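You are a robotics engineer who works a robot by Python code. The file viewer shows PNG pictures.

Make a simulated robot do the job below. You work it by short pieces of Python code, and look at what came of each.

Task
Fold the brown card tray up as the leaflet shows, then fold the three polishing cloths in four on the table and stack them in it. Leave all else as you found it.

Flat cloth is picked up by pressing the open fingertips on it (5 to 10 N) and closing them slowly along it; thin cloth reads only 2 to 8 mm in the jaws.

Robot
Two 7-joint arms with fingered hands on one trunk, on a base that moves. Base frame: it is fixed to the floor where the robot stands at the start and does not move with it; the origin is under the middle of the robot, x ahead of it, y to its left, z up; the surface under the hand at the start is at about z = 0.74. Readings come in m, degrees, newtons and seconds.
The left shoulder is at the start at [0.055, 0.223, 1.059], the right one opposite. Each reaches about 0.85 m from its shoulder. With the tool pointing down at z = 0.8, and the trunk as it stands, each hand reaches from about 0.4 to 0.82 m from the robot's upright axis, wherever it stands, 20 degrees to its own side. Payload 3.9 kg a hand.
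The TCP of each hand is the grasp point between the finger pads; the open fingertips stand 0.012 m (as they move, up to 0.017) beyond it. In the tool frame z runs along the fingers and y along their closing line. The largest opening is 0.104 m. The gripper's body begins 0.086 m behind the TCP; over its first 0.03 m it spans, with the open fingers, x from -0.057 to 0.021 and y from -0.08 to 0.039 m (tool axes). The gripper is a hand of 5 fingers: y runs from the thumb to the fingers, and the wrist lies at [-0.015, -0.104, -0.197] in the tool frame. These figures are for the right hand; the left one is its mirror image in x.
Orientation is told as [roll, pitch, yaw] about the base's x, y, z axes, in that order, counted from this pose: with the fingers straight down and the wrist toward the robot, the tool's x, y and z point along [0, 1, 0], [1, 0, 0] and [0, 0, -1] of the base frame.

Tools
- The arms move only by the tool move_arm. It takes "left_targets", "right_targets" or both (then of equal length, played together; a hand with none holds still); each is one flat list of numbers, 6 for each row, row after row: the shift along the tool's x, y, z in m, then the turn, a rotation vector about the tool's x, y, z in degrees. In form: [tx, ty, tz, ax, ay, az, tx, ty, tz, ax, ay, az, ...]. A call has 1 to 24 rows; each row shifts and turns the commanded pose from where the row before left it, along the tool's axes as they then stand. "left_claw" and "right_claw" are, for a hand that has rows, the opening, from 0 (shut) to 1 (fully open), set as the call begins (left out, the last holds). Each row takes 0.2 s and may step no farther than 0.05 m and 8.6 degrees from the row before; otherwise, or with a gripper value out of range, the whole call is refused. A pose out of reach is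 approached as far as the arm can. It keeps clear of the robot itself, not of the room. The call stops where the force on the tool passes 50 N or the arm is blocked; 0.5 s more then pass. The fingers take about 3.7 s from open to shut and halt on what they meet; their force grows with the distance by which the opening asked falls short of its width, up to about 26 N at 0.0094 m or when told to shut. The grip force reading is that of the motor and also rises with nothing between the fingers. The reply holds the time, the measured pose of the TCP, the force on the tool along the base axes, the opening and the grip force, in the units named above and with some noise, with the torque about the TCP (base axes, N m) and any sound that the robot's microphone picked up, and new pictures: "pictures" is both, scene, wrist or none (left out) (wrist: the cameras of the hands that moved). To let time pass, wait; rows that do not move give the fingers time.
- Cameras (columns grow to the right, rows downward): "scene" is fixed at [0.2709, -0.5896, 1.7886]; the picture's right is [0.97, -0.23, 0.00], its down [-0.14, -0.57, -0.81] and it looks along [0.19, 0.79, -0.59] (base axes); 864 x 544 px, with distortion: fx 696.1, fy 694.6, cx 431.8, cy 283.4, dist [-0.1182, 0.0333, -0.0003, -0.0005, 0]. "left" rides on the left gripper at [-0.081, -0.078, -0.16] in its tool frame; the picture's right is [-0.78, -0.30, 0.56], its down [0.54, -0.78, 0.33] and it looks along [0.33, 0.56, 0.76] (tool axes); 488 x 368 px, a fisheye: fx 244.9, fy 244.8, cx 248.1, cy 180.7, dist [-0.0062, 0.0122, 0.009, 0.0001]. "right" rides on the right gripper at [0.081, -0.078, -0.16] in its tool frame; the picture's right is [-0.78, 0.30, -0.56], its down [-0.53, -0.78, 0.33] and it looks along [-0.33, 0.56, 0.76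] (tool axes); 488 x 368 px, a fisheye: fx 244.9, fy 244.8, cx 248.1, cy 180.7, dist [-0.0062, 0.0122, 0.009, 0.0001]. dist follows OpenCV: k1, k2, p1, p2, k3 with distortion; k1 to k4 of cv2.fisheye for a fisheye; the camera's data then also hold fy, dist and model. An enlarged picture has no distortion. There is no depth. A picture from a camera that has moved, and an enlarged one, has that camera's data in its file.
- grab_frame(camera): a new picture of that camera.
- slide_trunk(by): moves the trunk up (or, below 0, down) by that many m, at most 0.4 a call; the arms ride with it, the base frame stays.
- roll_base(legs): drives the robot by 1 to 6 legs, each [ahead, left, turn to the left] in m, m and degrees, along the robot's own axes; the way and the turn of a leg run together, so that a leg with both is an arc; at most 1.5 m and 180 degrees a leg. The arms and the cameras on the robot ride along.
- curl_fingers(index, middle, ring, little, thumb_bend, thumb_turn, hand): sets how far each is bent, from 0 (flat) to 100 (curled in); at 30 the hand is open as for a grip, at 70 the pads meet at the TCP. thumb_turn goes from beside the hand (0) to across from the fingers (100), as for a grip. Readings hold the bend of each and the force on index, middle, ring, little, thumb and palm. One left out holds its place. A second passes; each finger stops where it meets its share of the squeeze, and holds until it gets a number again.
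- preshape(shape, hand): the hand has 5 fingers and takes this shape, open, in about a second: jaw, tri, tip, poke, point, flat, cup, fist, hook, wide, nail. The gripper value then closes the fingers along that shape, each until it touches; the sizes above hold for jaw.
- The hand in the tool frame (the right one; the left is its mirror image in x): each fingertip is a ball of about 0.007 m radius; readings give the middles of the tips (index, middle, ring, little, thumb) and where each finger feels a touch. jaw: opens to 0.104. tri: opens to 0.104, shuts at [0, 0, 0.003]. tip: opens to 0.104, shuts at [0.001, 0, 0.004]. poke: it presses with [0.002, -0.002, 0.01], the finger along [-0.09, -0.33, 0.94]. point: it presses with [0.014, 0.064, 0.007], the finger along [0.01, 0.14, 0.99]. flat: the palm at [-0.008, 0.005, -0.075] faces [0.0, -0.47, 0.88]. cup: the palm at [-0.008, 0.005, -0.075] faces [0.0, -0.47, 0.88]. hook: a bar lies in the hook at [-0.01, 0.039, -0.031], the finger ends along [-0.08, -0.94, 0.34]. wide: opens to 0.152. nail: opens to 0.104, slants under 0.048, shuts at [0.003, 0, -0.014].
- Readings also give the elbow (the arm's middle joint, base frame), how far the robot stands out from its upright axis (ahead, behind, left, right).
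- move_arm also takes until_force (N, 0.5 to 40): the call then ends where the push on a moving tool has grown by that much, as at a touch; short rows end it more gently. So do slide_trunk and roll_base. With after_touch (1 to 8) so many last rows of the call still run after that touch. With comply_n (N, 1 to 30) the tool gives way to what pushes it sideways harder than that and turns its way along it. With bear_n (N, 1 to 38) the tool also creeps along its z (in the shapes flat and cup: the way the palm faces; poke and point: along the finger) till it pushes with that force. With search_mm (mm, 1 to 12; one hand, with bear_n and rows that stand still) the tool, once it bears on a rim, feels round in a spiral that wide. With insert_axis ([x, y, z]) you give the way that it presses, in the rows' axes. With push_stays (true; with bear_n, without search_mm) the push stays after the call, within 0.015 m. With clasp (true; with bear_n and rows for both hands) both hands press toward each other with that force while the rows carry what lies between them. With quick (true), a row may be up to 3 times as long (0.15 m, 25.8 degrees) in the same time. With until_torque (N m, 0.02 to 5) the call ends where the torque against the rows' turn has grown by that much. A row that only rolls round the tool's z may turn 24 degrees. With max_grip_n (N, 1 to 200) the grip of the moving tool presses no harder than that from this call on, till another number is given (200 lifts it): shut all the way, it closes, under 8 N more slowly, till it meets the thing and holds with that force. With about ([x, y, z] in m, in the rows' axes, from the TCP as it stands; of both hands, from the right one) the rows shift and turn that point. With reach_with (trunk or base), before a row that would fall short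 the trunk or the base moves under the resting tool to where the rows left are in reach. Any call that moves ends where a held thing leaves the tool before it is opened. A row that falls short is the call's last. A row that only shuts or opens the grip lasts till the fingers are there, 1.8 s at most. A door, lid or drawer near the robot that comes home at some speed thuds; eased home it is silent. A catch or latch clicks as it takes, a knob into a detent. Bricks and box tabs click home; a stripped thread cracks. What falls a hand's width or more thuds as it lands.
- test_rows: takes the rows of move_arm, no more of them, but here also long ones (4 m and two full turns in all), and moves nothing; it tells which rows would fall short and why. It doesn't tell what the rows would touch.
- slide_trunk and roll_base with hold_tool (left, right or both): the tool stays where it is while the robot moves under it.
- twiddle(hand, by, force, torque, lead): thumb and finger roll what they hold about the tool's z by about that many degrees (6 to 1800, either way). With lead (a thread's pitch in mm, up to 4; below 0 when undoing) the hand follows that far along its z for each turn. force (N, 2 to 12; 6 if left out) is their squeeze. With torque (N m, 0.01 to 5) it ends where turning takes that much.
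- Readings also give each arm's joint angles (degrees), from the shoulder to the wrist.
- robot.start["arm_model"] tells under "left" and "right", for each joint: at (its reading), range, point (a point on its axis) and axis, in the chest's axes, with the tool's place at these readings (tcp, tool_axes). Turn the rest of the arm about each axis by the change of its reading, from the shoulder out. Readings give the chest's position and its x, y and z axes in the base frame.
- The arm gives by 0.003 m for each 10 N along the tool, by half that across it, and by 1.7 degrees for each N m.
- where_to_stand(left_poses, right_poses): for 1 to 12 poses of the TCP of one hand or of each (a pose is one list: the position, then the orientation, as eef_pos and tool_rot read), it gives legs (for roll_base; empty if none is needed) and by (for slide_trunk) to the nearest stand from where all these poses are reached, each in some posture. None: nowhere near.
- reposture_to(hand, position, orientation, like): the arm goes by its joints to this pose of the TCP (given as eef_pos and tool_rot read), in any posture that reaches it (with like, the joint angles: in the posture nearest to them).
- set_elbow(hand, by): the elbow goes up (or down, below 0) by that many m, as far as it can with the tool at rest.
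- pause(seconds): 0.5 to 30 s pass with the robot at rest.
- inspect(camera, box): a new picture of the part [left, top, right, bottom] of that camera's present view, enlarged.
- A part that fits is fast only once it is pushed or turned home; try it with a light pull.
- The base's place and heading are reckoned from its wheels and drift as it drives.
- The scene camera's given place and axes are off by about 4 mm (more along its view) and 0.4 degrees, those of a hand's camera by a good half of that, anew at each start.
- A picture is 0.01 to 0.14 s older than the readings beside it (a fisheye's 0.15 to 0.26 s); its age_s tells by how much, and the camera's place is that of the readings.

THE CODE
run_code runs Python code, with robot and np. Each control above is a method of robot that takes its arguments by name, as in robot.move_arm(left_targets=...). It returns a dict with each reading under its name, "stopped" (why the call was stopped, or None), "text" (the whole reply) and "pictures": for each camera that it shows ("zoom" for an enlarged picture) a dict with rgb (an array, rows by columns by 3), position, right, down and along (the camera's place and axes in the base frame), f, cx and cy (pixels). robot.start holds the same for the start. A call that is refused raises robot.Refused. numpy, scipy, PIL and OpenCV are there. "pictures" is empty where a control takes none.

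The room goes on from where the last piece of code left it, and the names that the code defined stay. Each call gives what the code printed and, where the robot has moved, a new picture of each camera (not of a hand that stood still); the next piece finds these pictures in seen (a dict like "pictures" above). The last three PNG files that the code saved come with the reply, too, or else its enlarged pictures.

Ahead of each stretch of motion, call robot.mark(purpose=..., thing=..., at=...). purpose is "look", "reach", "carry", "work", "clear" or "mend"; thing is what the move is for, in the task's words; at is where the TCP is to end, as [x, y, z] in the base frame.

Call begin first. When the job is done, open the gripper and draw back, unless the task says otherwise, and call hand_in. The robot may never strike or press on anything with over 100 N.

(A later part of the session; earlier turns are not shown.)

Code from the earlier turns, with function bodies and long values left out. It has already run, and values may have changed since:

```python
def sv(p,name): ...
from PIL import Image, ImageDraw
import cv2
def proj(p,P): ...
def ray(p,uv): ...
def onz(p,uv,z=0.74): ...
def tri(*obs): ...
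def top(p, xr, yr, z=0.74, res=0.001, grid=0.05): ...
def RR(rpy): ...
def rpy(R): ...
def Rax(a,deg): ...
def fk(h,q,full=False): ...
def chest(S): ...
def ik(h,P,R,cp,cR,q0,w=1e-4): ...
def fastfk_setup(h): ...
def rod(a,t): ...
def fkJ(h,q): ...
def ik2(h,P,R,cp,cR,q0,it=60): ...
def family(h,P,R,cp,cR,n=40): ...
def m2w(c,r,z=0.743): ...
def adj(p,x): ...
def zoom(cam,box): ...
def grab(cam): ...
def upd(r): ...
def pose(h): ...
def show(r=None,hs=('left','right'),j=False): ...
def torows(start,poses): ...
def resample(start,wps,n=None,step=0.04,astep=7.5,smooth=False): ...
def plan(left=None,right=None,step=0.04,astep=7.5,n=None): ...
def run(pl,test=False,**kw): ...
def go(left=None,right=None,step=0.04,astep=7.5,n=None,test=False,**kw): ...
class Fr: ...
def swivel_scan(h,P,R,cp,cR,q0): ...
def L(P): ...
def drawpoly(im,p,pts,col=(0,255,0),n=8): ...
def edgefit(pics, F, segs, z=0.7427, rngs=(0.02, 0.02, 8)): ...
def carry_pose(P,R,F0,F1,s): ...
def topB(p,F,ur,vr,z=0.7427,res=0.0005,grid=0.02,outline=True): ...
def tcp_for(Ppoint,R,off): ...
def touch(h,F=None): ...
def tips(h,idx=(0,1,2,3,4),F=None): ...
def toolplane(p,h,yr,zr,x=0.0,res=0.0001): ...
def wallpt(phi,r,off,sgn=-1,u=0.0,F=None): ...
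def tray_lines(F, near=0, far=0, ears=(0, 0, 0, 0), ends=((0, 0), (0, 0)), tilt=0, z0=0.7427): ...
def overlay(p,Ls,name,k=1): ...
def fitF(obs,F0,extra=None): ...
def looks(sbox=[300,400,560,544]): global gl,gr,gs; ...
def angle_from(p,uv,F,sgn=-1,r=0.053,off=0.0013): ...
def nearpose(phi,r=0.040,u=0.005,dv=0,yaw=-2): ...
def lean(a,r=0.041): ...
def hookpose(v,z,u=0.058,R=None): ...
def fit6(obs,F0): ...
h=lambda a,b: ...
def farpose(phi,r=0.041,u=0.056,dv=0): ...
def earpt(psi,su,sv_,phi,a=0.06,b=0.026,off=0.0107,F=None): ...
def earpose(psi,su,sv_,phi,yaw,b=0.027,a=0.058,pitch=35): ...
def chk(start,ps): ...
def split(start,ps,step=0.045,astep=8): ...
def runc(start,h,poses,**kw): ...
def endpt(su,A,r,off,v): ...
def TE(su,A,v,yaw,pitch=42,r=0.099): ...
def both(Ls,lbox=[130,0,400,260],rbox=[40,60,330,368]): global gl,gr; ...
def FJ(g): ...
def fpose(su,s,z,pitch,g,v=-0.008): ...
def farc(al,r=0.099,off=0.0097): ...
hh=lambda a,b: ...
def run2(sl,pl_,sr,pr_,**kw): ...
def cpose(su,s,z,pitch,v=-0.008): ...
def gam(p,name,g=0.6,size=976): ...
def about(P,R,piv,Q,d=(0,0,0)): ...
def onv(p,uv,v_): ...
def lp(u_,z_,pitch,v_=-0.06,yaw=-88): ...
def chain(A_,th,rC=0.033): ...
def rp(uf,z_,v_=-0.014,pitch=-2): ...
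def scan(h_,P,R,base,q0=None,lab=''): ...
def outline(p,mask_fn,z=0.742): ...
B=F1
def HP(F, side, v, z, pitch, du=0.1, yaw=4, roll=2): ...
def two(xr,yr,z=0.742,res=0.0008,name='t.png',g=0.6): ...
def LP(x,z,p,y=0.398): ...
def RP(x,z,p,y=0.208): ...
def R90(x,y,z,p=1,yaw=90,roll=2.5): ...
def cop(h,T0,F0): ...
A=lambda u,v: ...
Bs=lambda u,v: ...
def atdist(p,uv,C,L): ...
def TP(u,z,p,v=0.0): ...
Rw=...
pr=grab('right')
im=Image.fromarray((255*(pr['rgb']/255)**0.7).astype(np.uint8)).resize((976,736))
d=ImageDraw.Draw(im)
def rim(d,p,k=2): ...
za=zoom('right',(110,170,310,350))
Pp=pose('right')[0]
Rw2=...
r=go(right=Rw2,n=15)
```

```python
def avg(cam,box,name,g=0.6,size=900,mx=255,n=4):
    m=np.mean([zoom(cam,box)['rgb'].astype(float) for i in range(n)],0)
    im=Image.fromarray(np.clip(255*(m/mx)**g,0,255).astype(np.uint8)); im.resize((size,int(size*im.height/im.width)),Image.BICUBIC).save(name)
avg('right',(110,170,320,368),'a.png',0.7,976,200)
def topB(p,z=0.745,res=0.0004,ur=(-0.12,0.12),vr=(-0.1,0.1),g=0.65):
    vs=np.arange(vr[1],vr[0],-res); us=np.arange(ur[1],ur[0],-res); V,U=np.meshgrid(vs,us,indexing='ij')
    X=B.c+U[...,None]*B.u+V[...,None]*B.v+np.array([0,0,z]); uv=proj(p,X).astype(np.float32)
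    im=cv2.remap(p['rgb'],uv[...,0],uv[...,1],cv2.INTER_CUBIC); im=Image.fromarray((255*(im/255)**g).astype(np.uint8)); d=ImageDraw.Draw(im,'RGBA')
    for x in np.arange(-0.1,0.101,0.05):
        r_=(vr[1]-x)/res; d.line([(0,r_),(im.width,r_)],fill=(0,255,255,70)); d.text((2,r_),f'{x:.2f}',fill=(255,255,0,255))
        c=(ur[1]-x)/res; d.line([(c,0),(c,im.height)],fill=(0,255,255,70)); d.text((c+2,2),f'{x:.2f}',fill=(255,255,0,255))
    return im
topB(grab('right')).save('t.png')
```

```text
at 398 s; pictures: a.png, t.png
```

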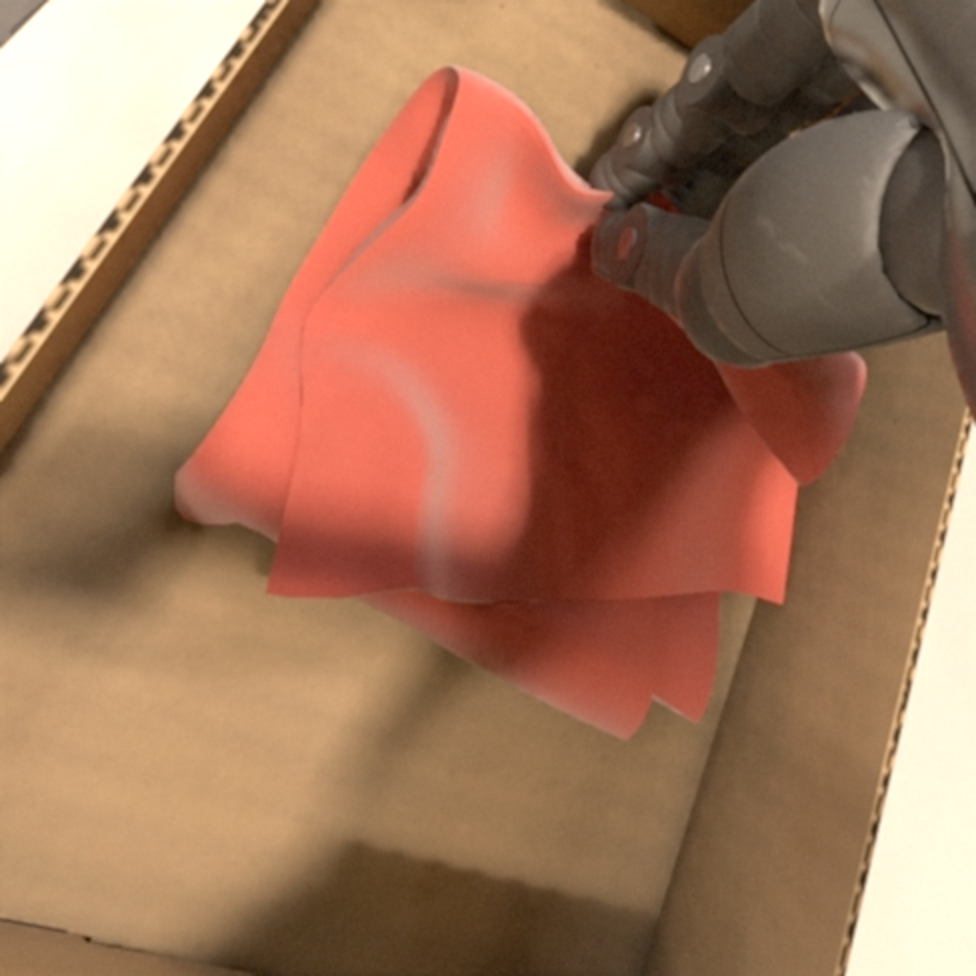

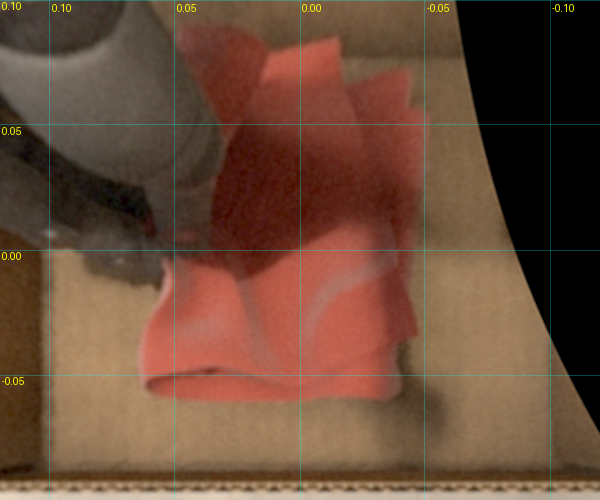

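```python
pr=grab('right'); cam0=np.array(pr['position']); sh0=onz(pr,(115,298),0.743); print('light dir',(cam0-sh0)/(cam0-sh0)[2])
robot.mark(purpose='mend',thing='folded red polishing cloth (edge curled under)',at=list(TP(-0.035,0.905,0)[0]))
r=go(right=[TP(0.035,0.82,-5),TP(0.0,0.875,0),TP(-0.035,0.905,0)],n=7)
show(r,('right',))
avg('right',(110,170,310,350),'a.png',0.7,976,200)
```

```text
light dir [-0.1014  0.2436  1.    ]
  > right joints allow a turn about the tool's z of: [190.0, -150.0]
right t 400.0 [0.4675, -0.0453, 0.9048] [1.8, -0.1, 98.7] F [-0.3, 0.5, -0.1] gap 0.0 ff [0.0, 0.0, 0.0, 0.0, 0.0, 0.1]
at 402 s; pictures: scene, right, a.png
```

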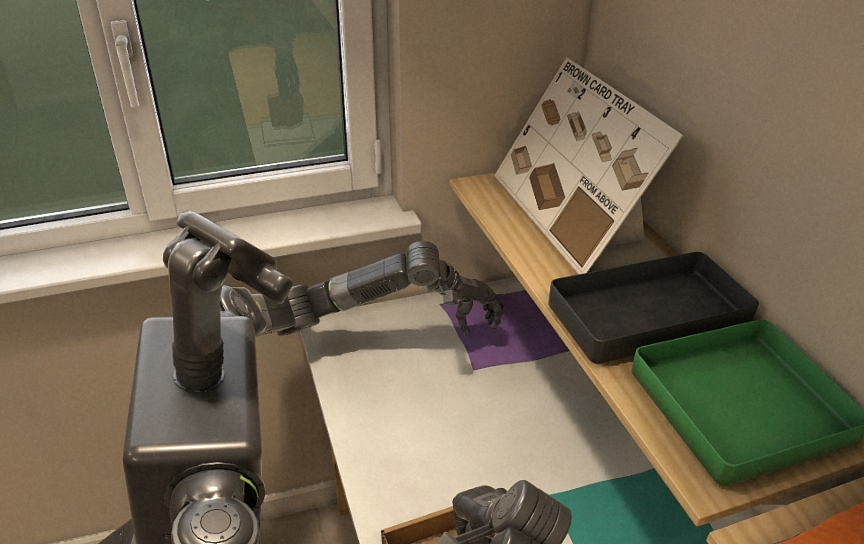

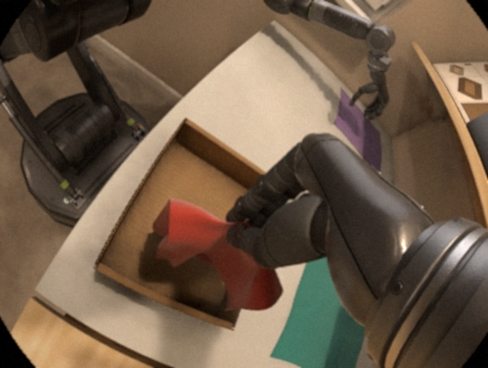

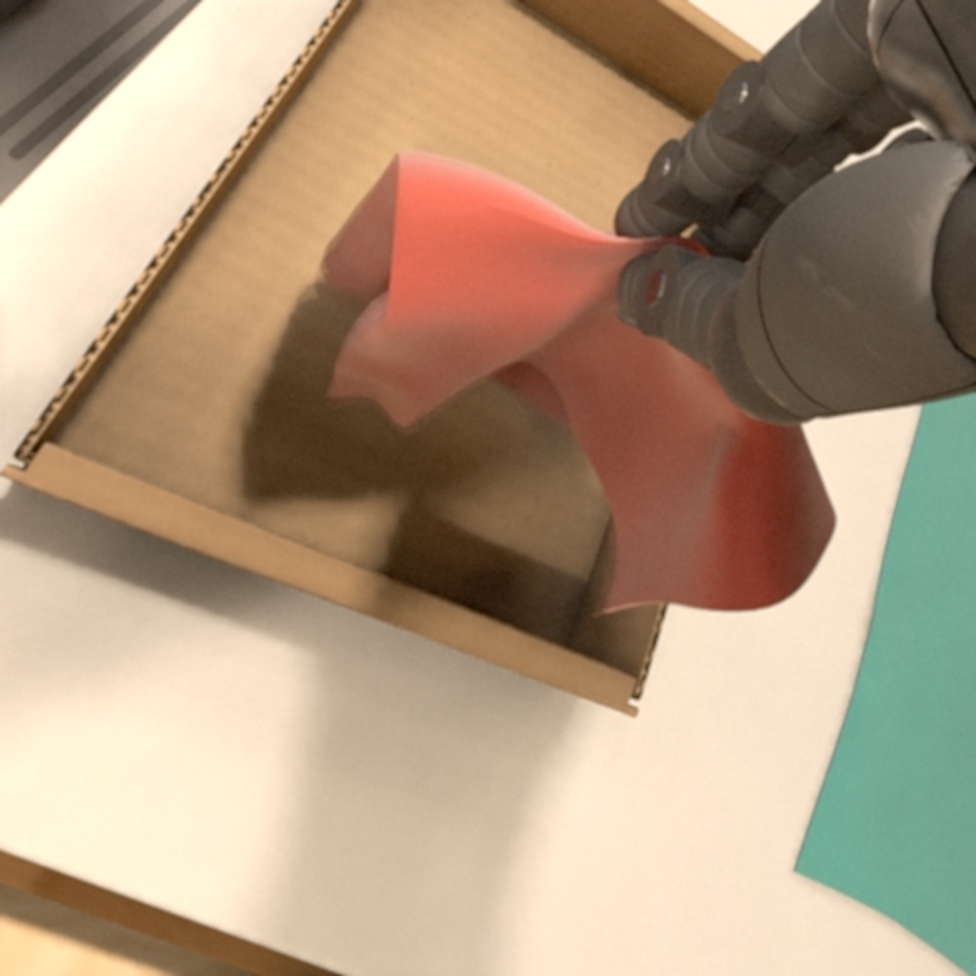

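```python
Rw2=[TP(-0.068,0.908,0),TP(-0.068,0.898,0),TP(-0.035,0.893,0),TP(0.0,0.878,-2),TP(0.002,0.857,-8)]
robot.mark(purpose='carry',thing='folded red polishing cloth',at=list(TP(0.043,0.768,0)[0]))
r=go(right=Rw2,n=9)
show(r,('right',))
avg('right',(110,170,310,350),'a.png',0.7,976,200)
```

```text
> right joints allow a turn about the tool's z of: [170.0, -160.0]
right t 404.3 [0.4615, -0.0078, 0.8569] [1.9, 7.8, 98.4] F [-0.6, 0.0, 0.0] gap 0.0 ff [0.1, 0.1, 0.0, 0.0, 0.0, 0.0]
at 405 s; pictures: scene, right, a.png
```

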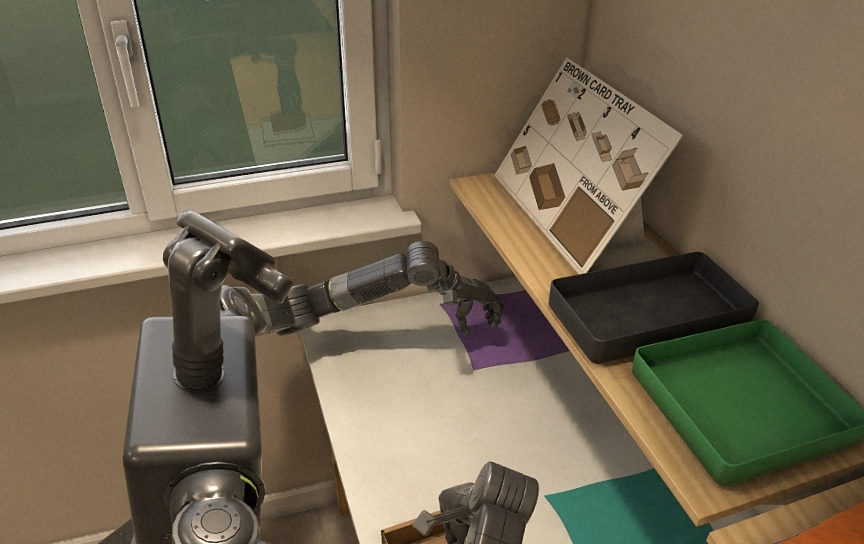

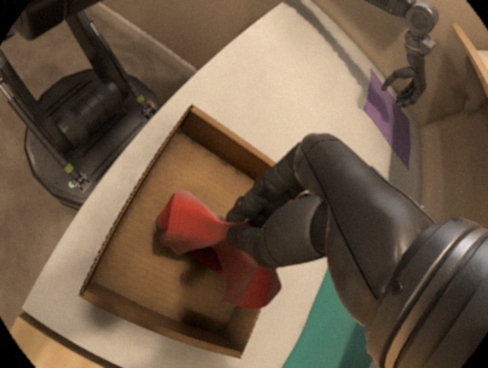

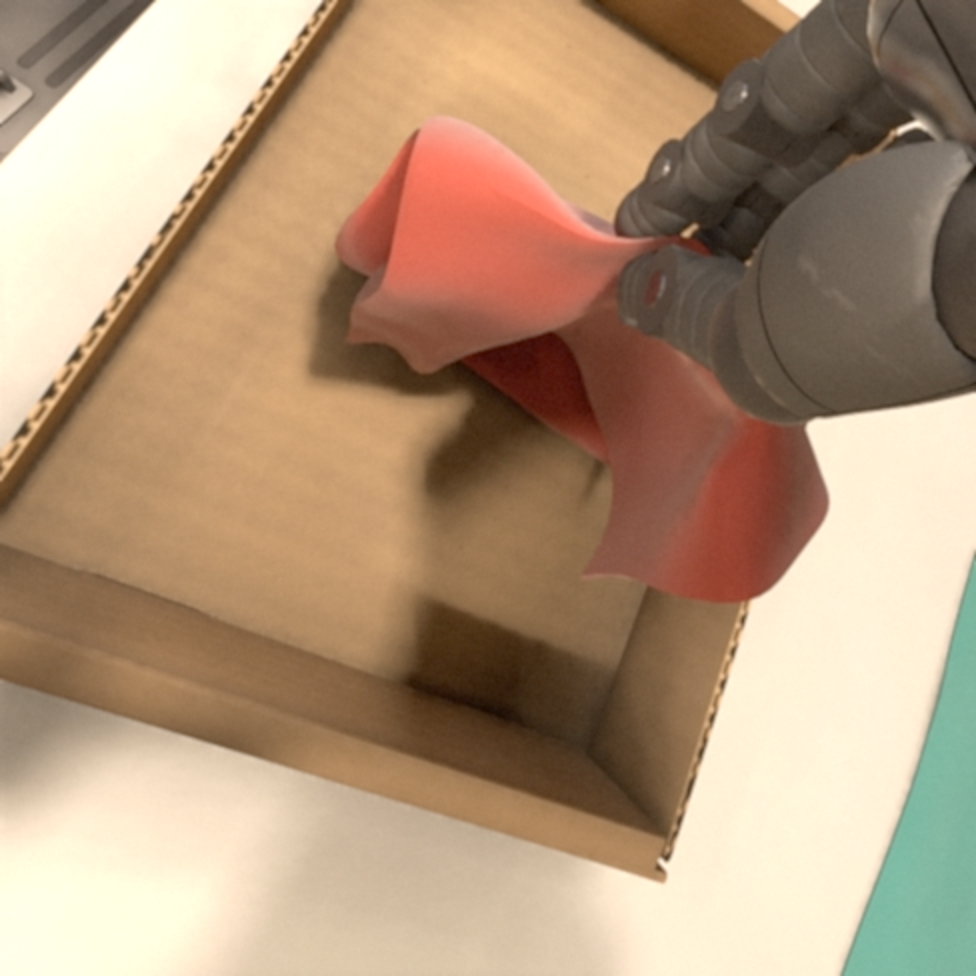

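```python
za=zoom('right',(110,170,310,350))
for uv in ((338,245),(365,277),(462,360),(540,418),(605,462),(350,342),(425,373),(582,576)):
    print(uv,[B.l(onz(za,hh(*uv),z)).round(3) for z in (0.745,0.76,0.775)])
for uv in ((310,372),(440,393),(320,290),(425,490)): print('shadow',uv,B.l(onz(za,hh(*uv),0.743)).round(3))
avg('right',(145,200,235,290),'a.png',0.55,900,200,6)
avg('scene',(380,490,480,544),'b.png',0.55,900,200,4)
```

```text
(338, 245) [array([-0.012, -0.053,  0.745]), array([-0.015, -0.054,  0.76 ]), array([-0.017, -0.055,  0.775])]
(365, 277) [array([-0.017, -0.041,  0.745]), array([-0.019, -0.043,  0.76 ]), array([-0.021, -0.045,  0.775])]
(462, 360) [array([-0.026, -0.004,  0.745]), array([-0.027, -0.008,  0.76 ]), array([-0.029, -0.012,  0.775])]
(540, 418) [array([-0.031,  0.026,  0.745]), array([-0.032,  0.021,  0.76 ]), array([-0.033,  0.015,  0.775])]
(605, 462) [array([-0.034,  0.052,  0.745]), array([-0.035,  0.045,  0.76 ]), array([-0.036,  0.039,  0.775])]
(350, 342) [array([-0.035, -0.036,  0.745]), array([-0.036, -0.038,  0.76 ]), array([-0.037, -0.04 ,  0.775])]
(425, 373) [array([-0.033, -0.012,  0.745]), array([-0.034, -0.016,  0.76 ]), array([-0.035, -0.019,  0.775])]
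(582, 576) [array([-0.066,  0.059,  0.745]), array([-0.065,  0.052,  0.76 ]), array([-0.064,  0.045,  0.775])]
shadow (310, 372) [-0.046 -0.041  0.743]
shadow (440, 393) [-0.036 -0.005  0.743]
shadow (320, 290) [-0.025 -0.05   0.743]
shadow (425, 490) [-0.061  0.004  0.743]
at 405 s; pictures: a.png, b.png
```

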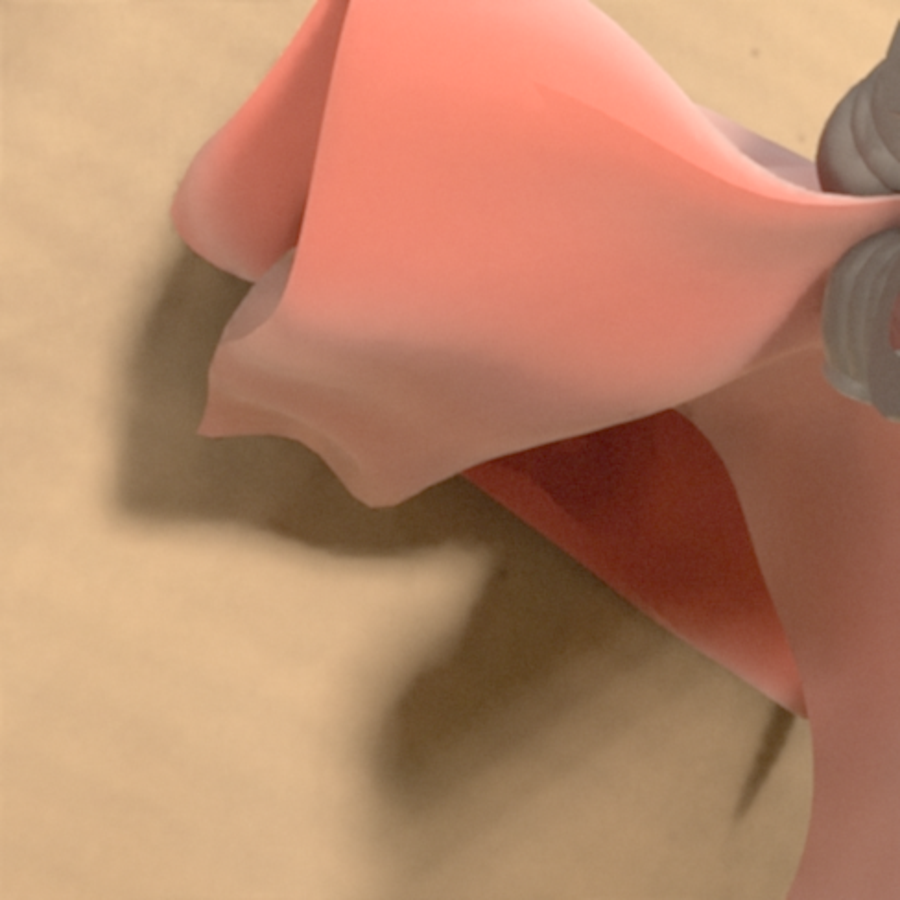

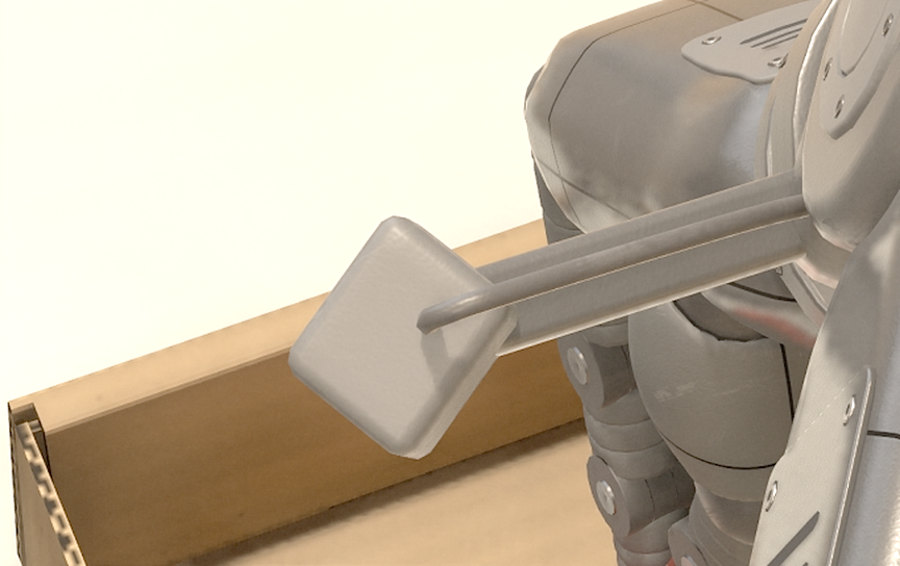

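```python
robot.mark(purpose='mend',thing='folded red polishing cloth (edge curled under)',at=list(TP(-0.07,0.935,0)[0]))
r=go(right=[TP(-0.005,0.90,-8),TP(-0.03,0.93,-8),TP(-0.068,0.932,-8)],n=6)
show(r,('right',),j=True)
avg('right',(110,170,310,350),'a.png',0.7,976,200)
za=zoom('right',(110,170,310,350))
```

```text
> right joints allow a turn about the tool's z of: [210.0, -140.0]
right t 407.0 [0.4712, -0.078, 0.9325] [2.1, 8.0, 98.5] F [-0.7, -0.2, 0.0] gap 0.0 ff [0.0, 0.0, 0.0, 0.0, 0.0, 0.0] q [94.7, 63.1, -68.7, 112.3, 117.6, -88.4, -45.2] el [0.299, -0.356, 1.053]
at 409 s; pictures: scene, right, a.png
```

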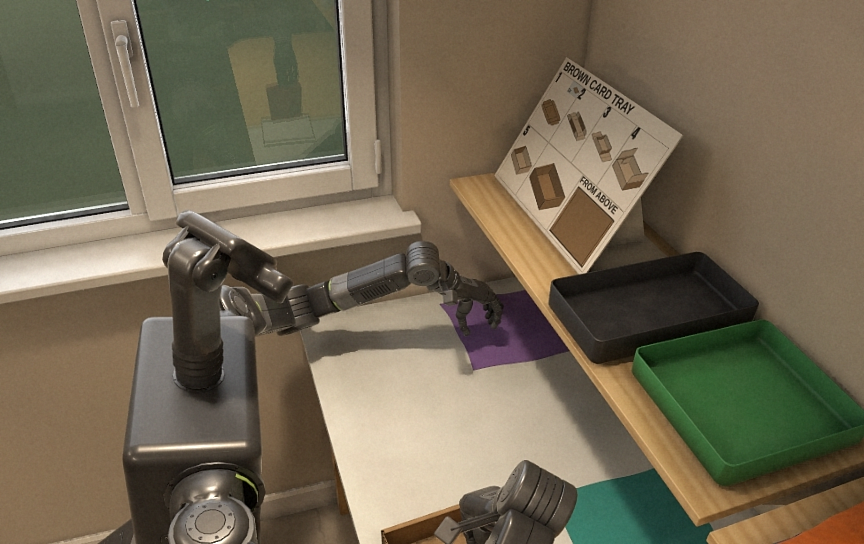

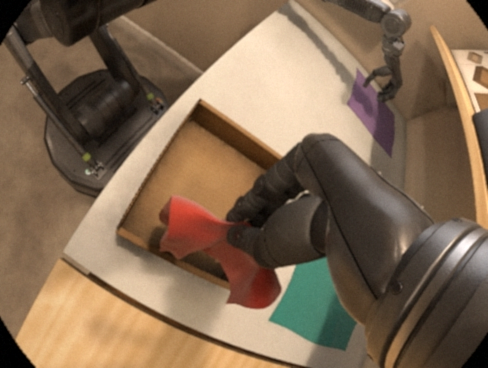

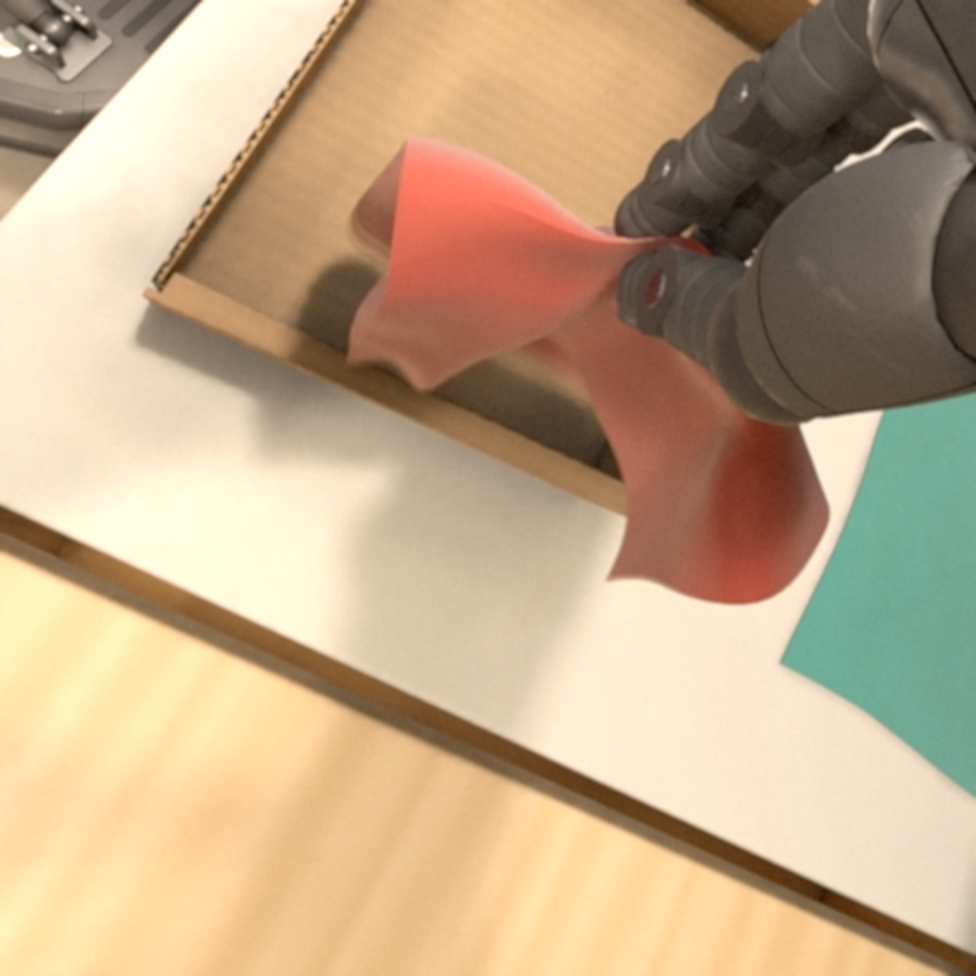

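```python
Rw2=[TP(-0.10,0.963,-8),TP(-0.15,0.958,-8),TP(-0.155,0.918,-8),TP(-0.09,0.89,-10),TP(-0.03,0.865,-12),TP(0.02,0.85,-12),TP(0.05,0.842,-12)]
robot.mark(purpose='mend',thing='folded red polishing cloth (edge curled under)',at=list(Rw2[-1][0]))
t=go(right=Rw2,n=16,test=True)
if 'every row' in t['text']:
    r=go(right=Rw2,n=16)
    show(r,('right',),j=True)
    avg('right',(90,160,310,368),'a.png',0.7,976,200,2); topB(grab('right')).save('t.png')
```

```text
16 rows; test: every row is in reach
right fingertips at the last pose, as now bent (base frame): [[0.448, 0.041, 0.837], [0.465, 0.045, 0.836], [0.481, 0.043, 0.84], [0.497, 0.051, 0.851], [0.456, 0.031, 0.84]]
  > right joints allow a turn about the tool's z of: [190.0, -170.0]
right t 412.7 [0.4548, 0.0411, 0.841] [2.0, 11.9, 98.4] F [-0.3, 0.2, 0.3] gap 0.0 ff [0.1, 0.0, 0.0, 0.1, 0.0, 0.1] q [89.2, 46.5, -78.6, 119.7, 98.8, -75.2, -26.5] el [0.372, -0.297, 1.021]
at 413 s; pictures: scene, right, a.png, t.png
```

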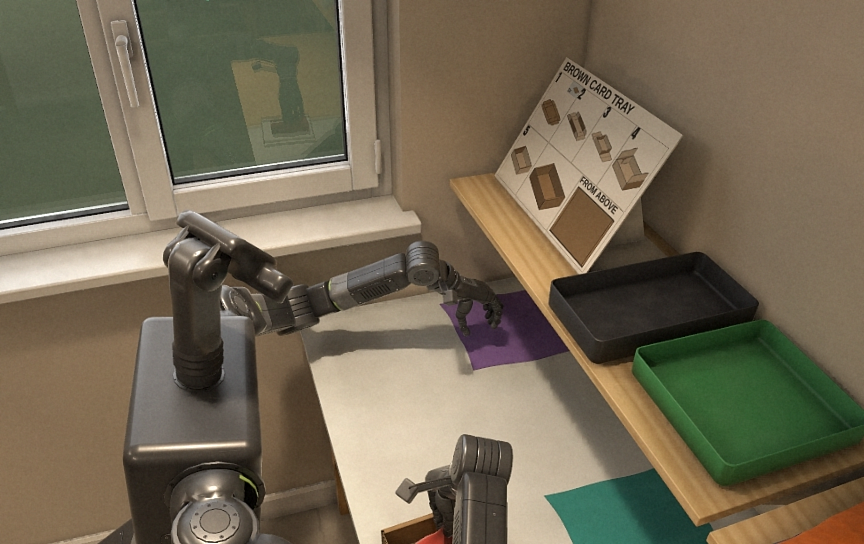

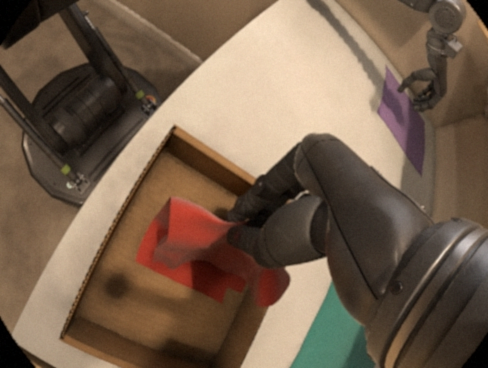

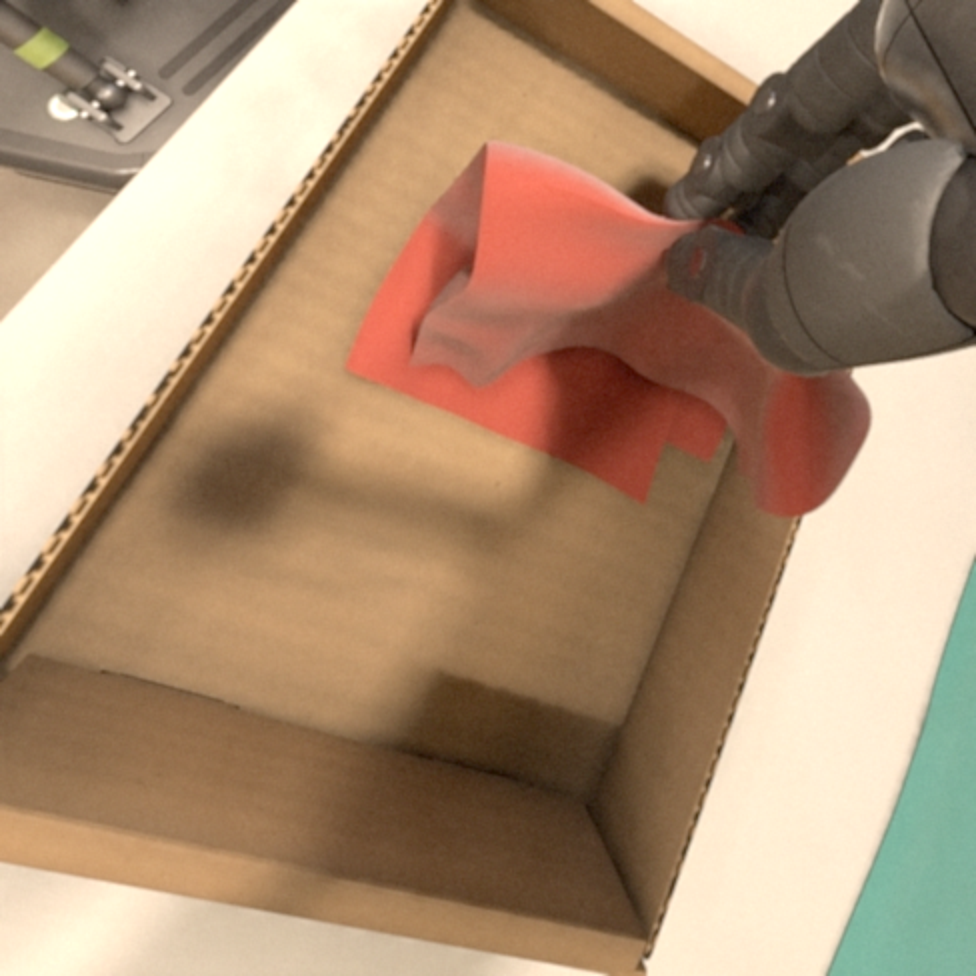

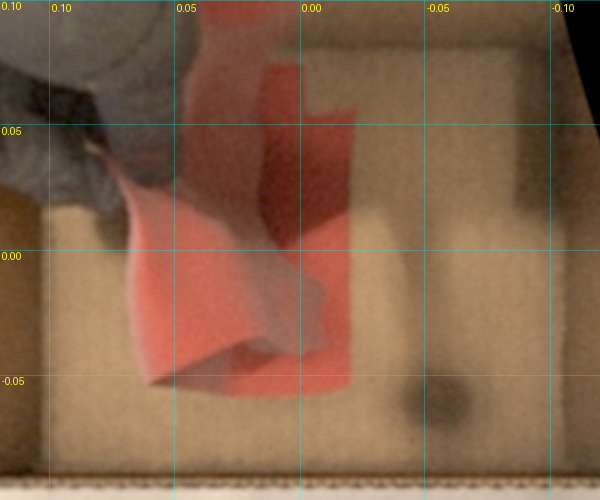

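```python
robot.mark(purpose='carry',thing='folded red polishing cloth',at=list(TP(0.04,0.77,-12)[0]))
r=go(right=[TP(0.025,0.832,-14,-0.003),TP(-0.012,0.83,-16,-0.005)],n=5)
show(r,('right',))
avg('right',(90,160,310,368),'a.png',0.7,976,200,2); topB(grab('right')).save('t.png')
```

```text
> right joints allow a turn about the tool's z of: [170.0, -170.0]
right t 414.7 [0.4583, -0.0234, 0.8305] [2.5, 16.3, 98.9] F [-0.6, 0.2, 0.0] gap 0.0 ff [0.0, 0.0, 0.0, 0.0, 0.0, 0.0]
at 415 s; pictures: scene, right, a.png, t.png
```

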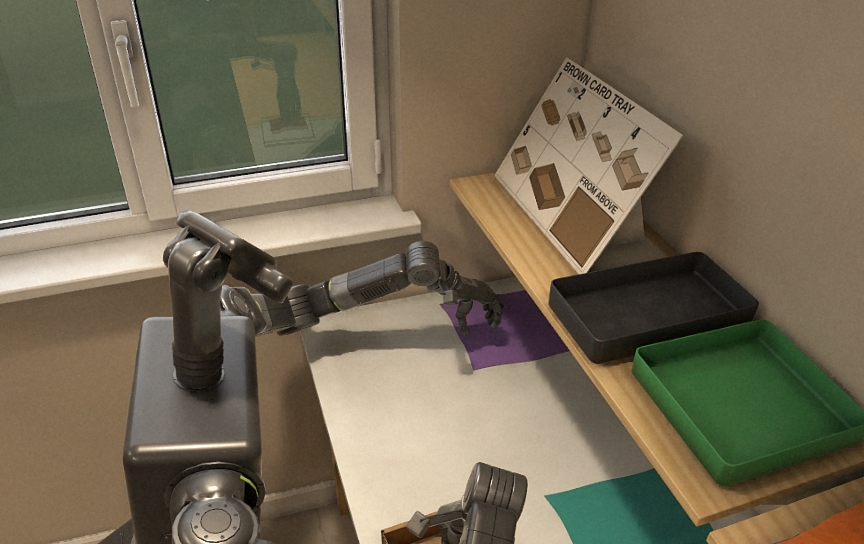

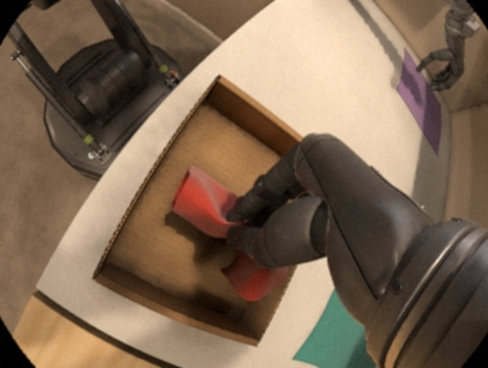

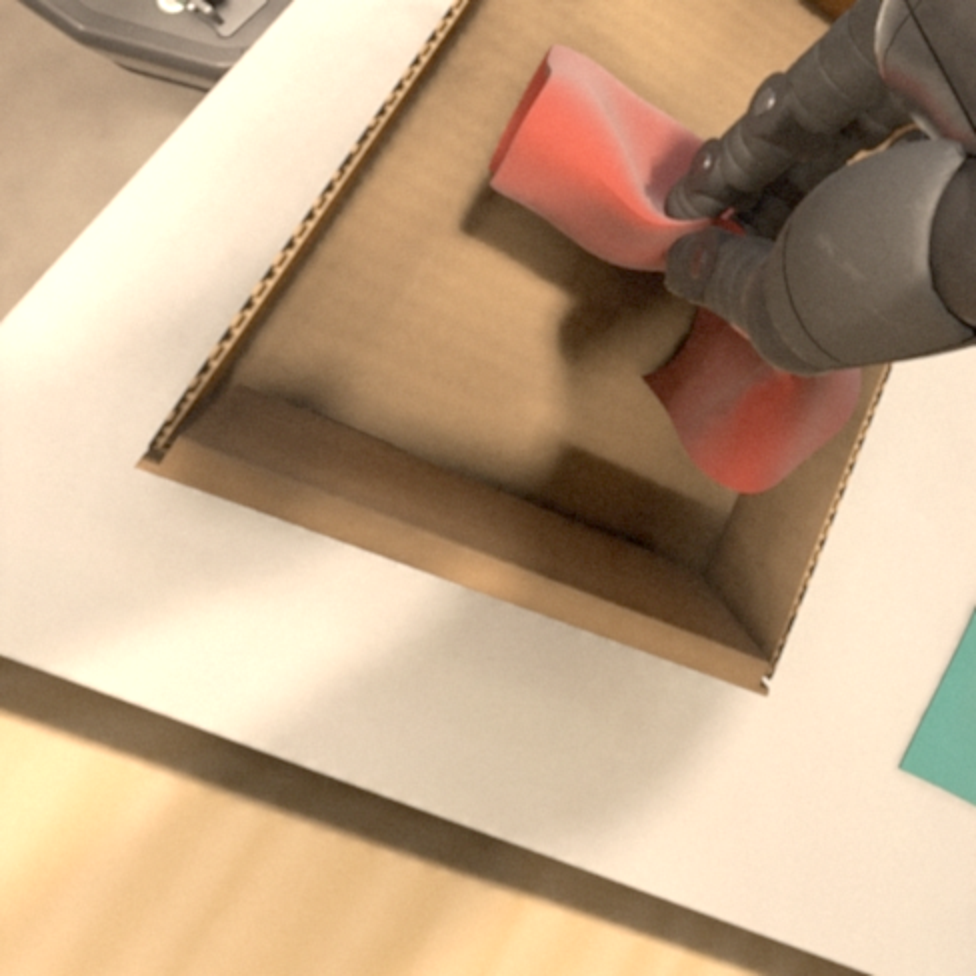

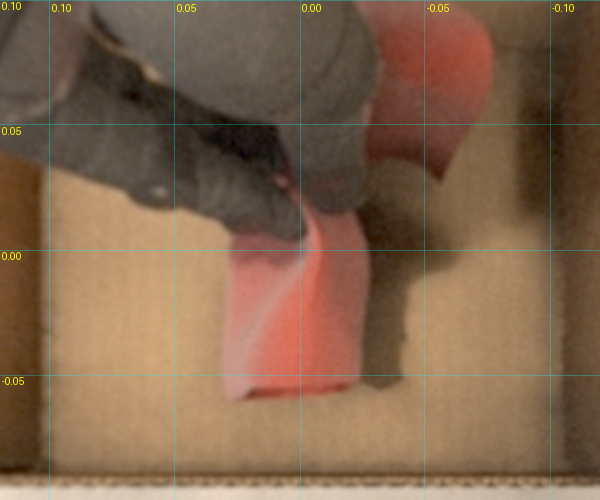

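```python
r=go(right=[TP(0.012,0.832,-16,-0.007),TP(0.042,0.816,-14,-0.008)],n=5)
show(r,('right',))
avg('right',(90,160,310,368),'a.png',0.7,976,200,2); topB(grab('right')).save('t.png')
```

```text
> right joints allow a turn about the tool's z of: [160.0, -170.0]
right t 416.5 [0.4474, 0.0312, 0.816] [1.6, 13.8, 98.4] F [-0.5, 0.3, 0.1] gap 0.0 ff [0.1, 0.0, 0.0, 0.1, 0.0, 0.0]
at 417 s; pictures: scene, right, a.png, t.png
```

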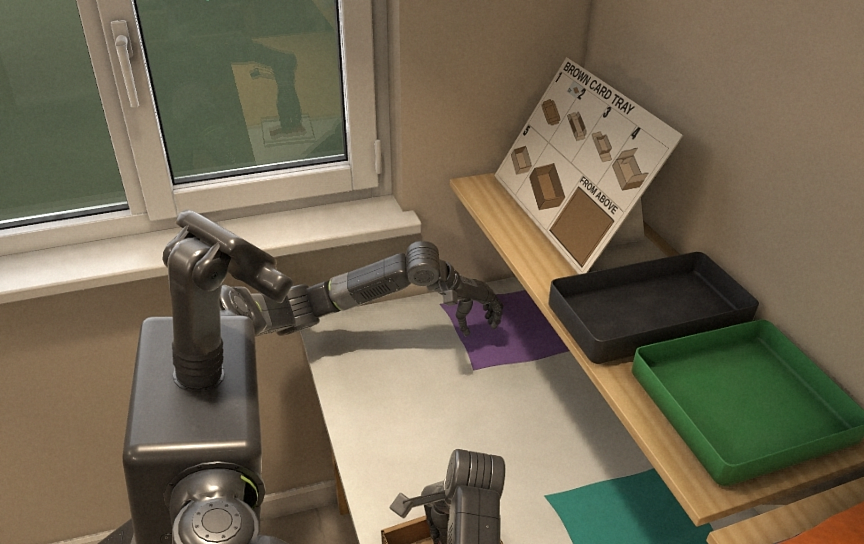

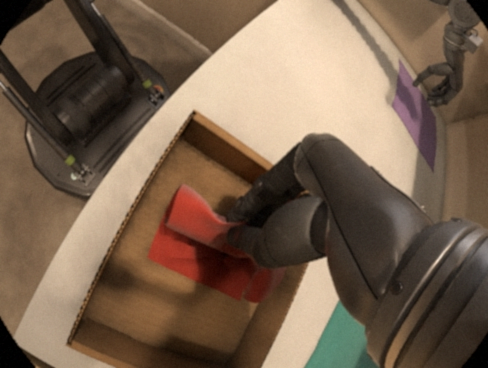

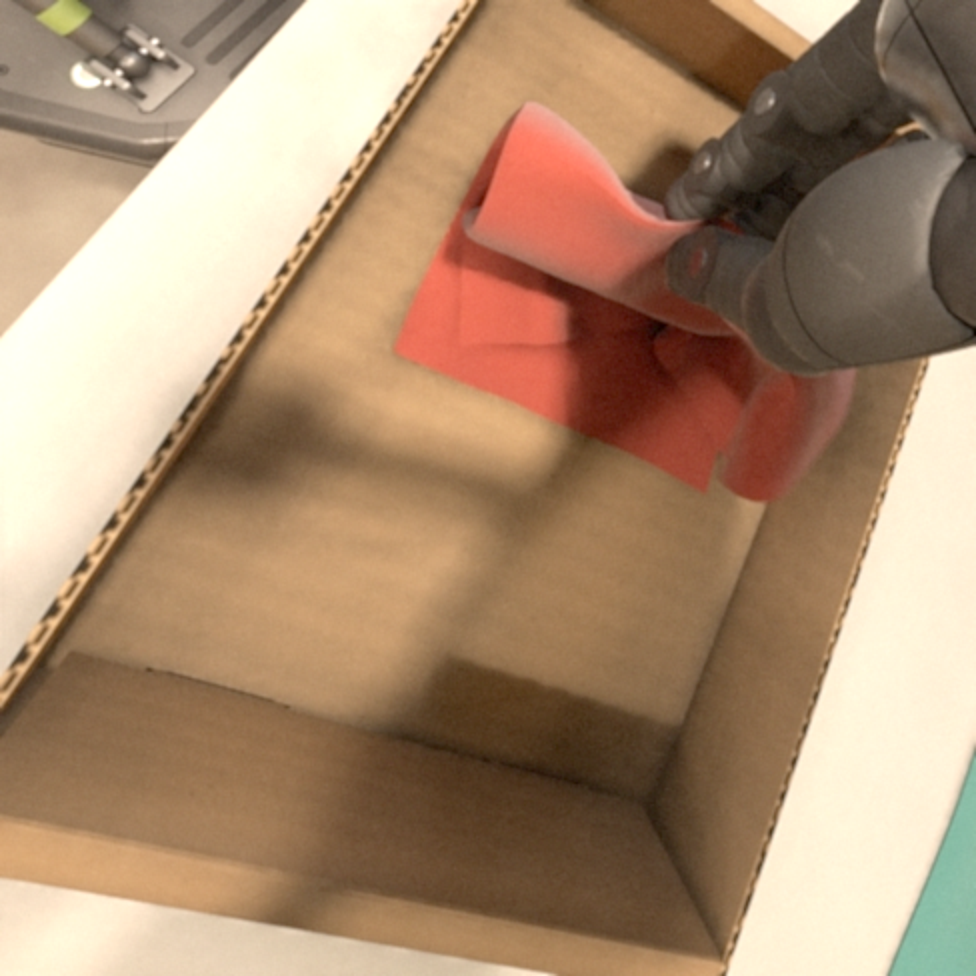

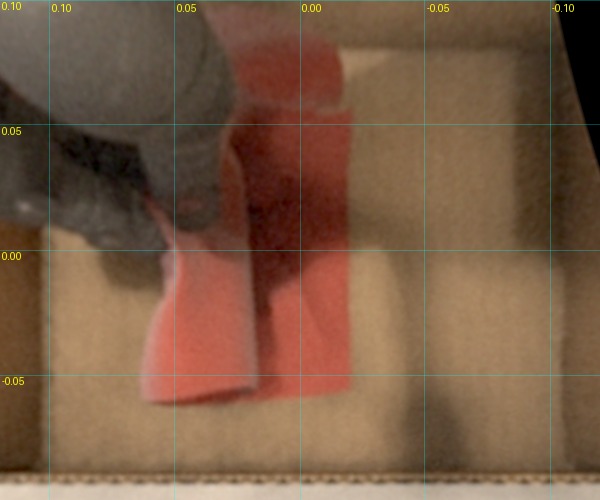

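```python
avg('right',(150,200,290,320),'a.png',0.55,1000,150,8)
avg('scene',(380,490,500,544),'b.png',0.55,900,200,2)
```

```text
at 417 s; pictures: a.png, b.png
```

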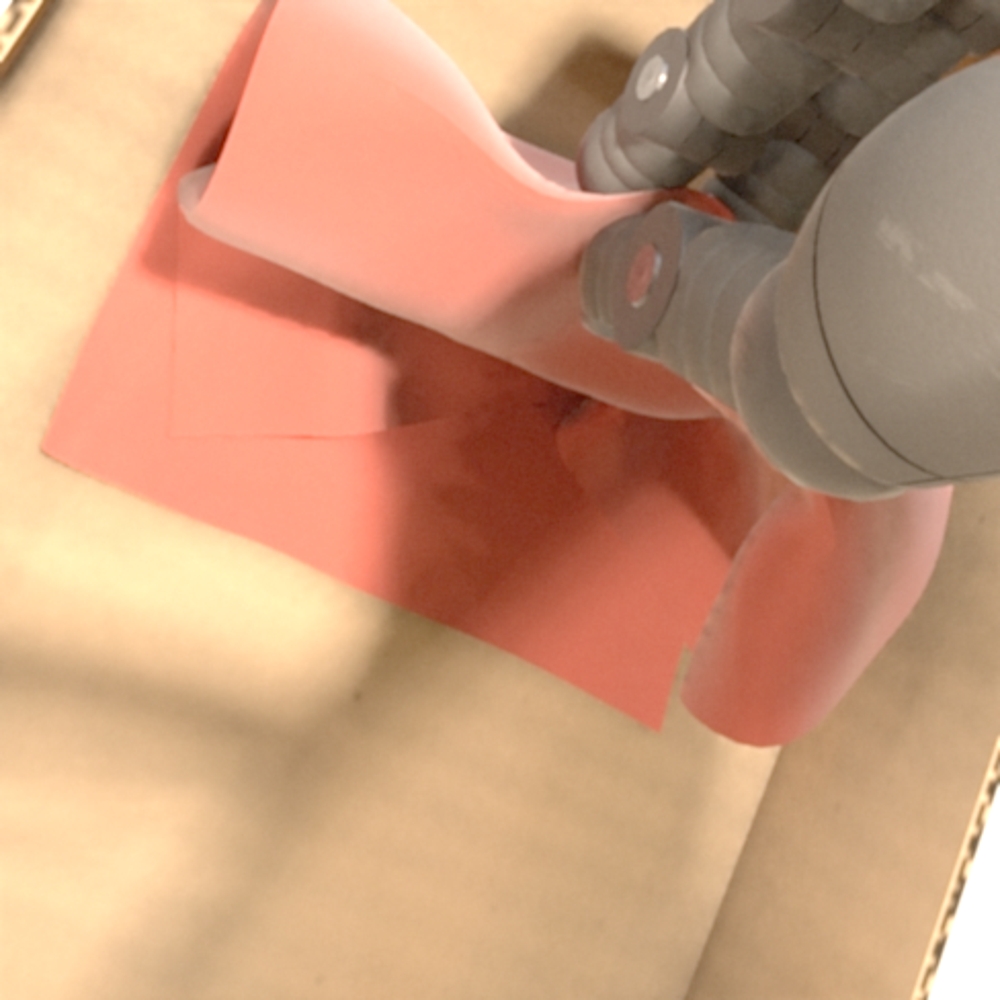

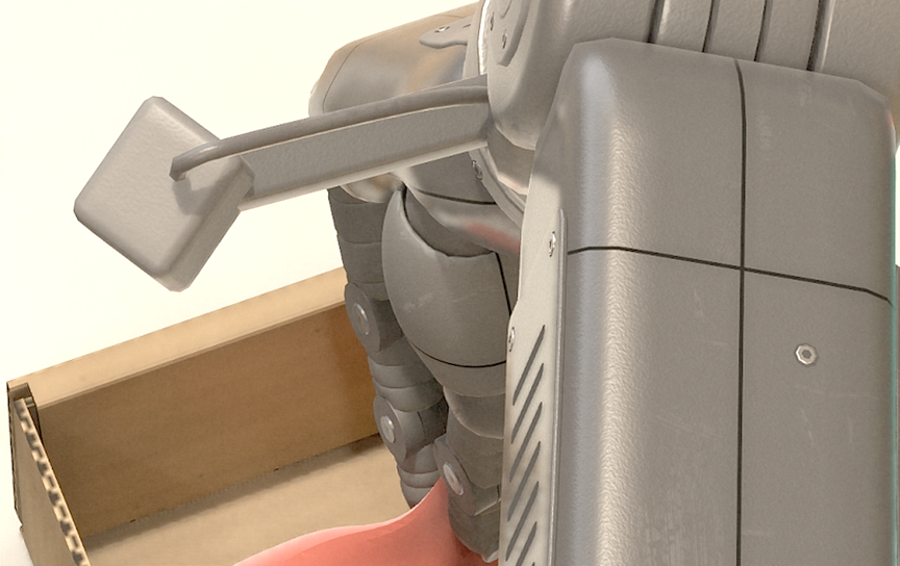

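```python
vv=-0.008
Rw2=[TP(0.02,0.89,-5,vv),TP(-0.04,0.95,0,vv),TP(-0.11,0.957,0,vv),TP(-0.15,0.95,0,vv),TP(-0.155,0.905,-5,vv)]
robot.mark(purpose='mend',thing='folded red polishing cloth (upper half pleated)',at=list(TP(0.05,0.768,-10,vv)[0]))
r=go(right=Rw2,n=11)
avg('right',(90,160,310,368),'b.png',0.7,800,200,1)
Rw2=[TP(-0.10,0.885,-12,vv),TP(-0.06,0.85,-18,vv),TP(-0.04,0.825,-20,vv),TP(-0.015,0.795,-20,vv)]
r=go(right=Rw2,n=8)
show(r,('right',),j=True)
avg('right',(90,160,310,368),'a.png',0.7,976,200,1); topB(grab('right')).save('t.png')
```

```text
> right joints allow a turn about the tool's z of: [160.0, -170.0]
right t 423.4 [0.4575, -0.0244, 0.7955] [1.9, 19.9, 98.2] F [-0.6, 0.3, 0.3] gap 0.0 ff [0.1, 0.1, 0.0, 0.1, 0.1, 0.0] q [83.3, 52.8, -79.2, 120.4, 91.3, -79.4, -31.8] el [0.342, -0.3209, 1.003]
at 424 s; pictures: scene, right, b.png, a.png, t.png
```

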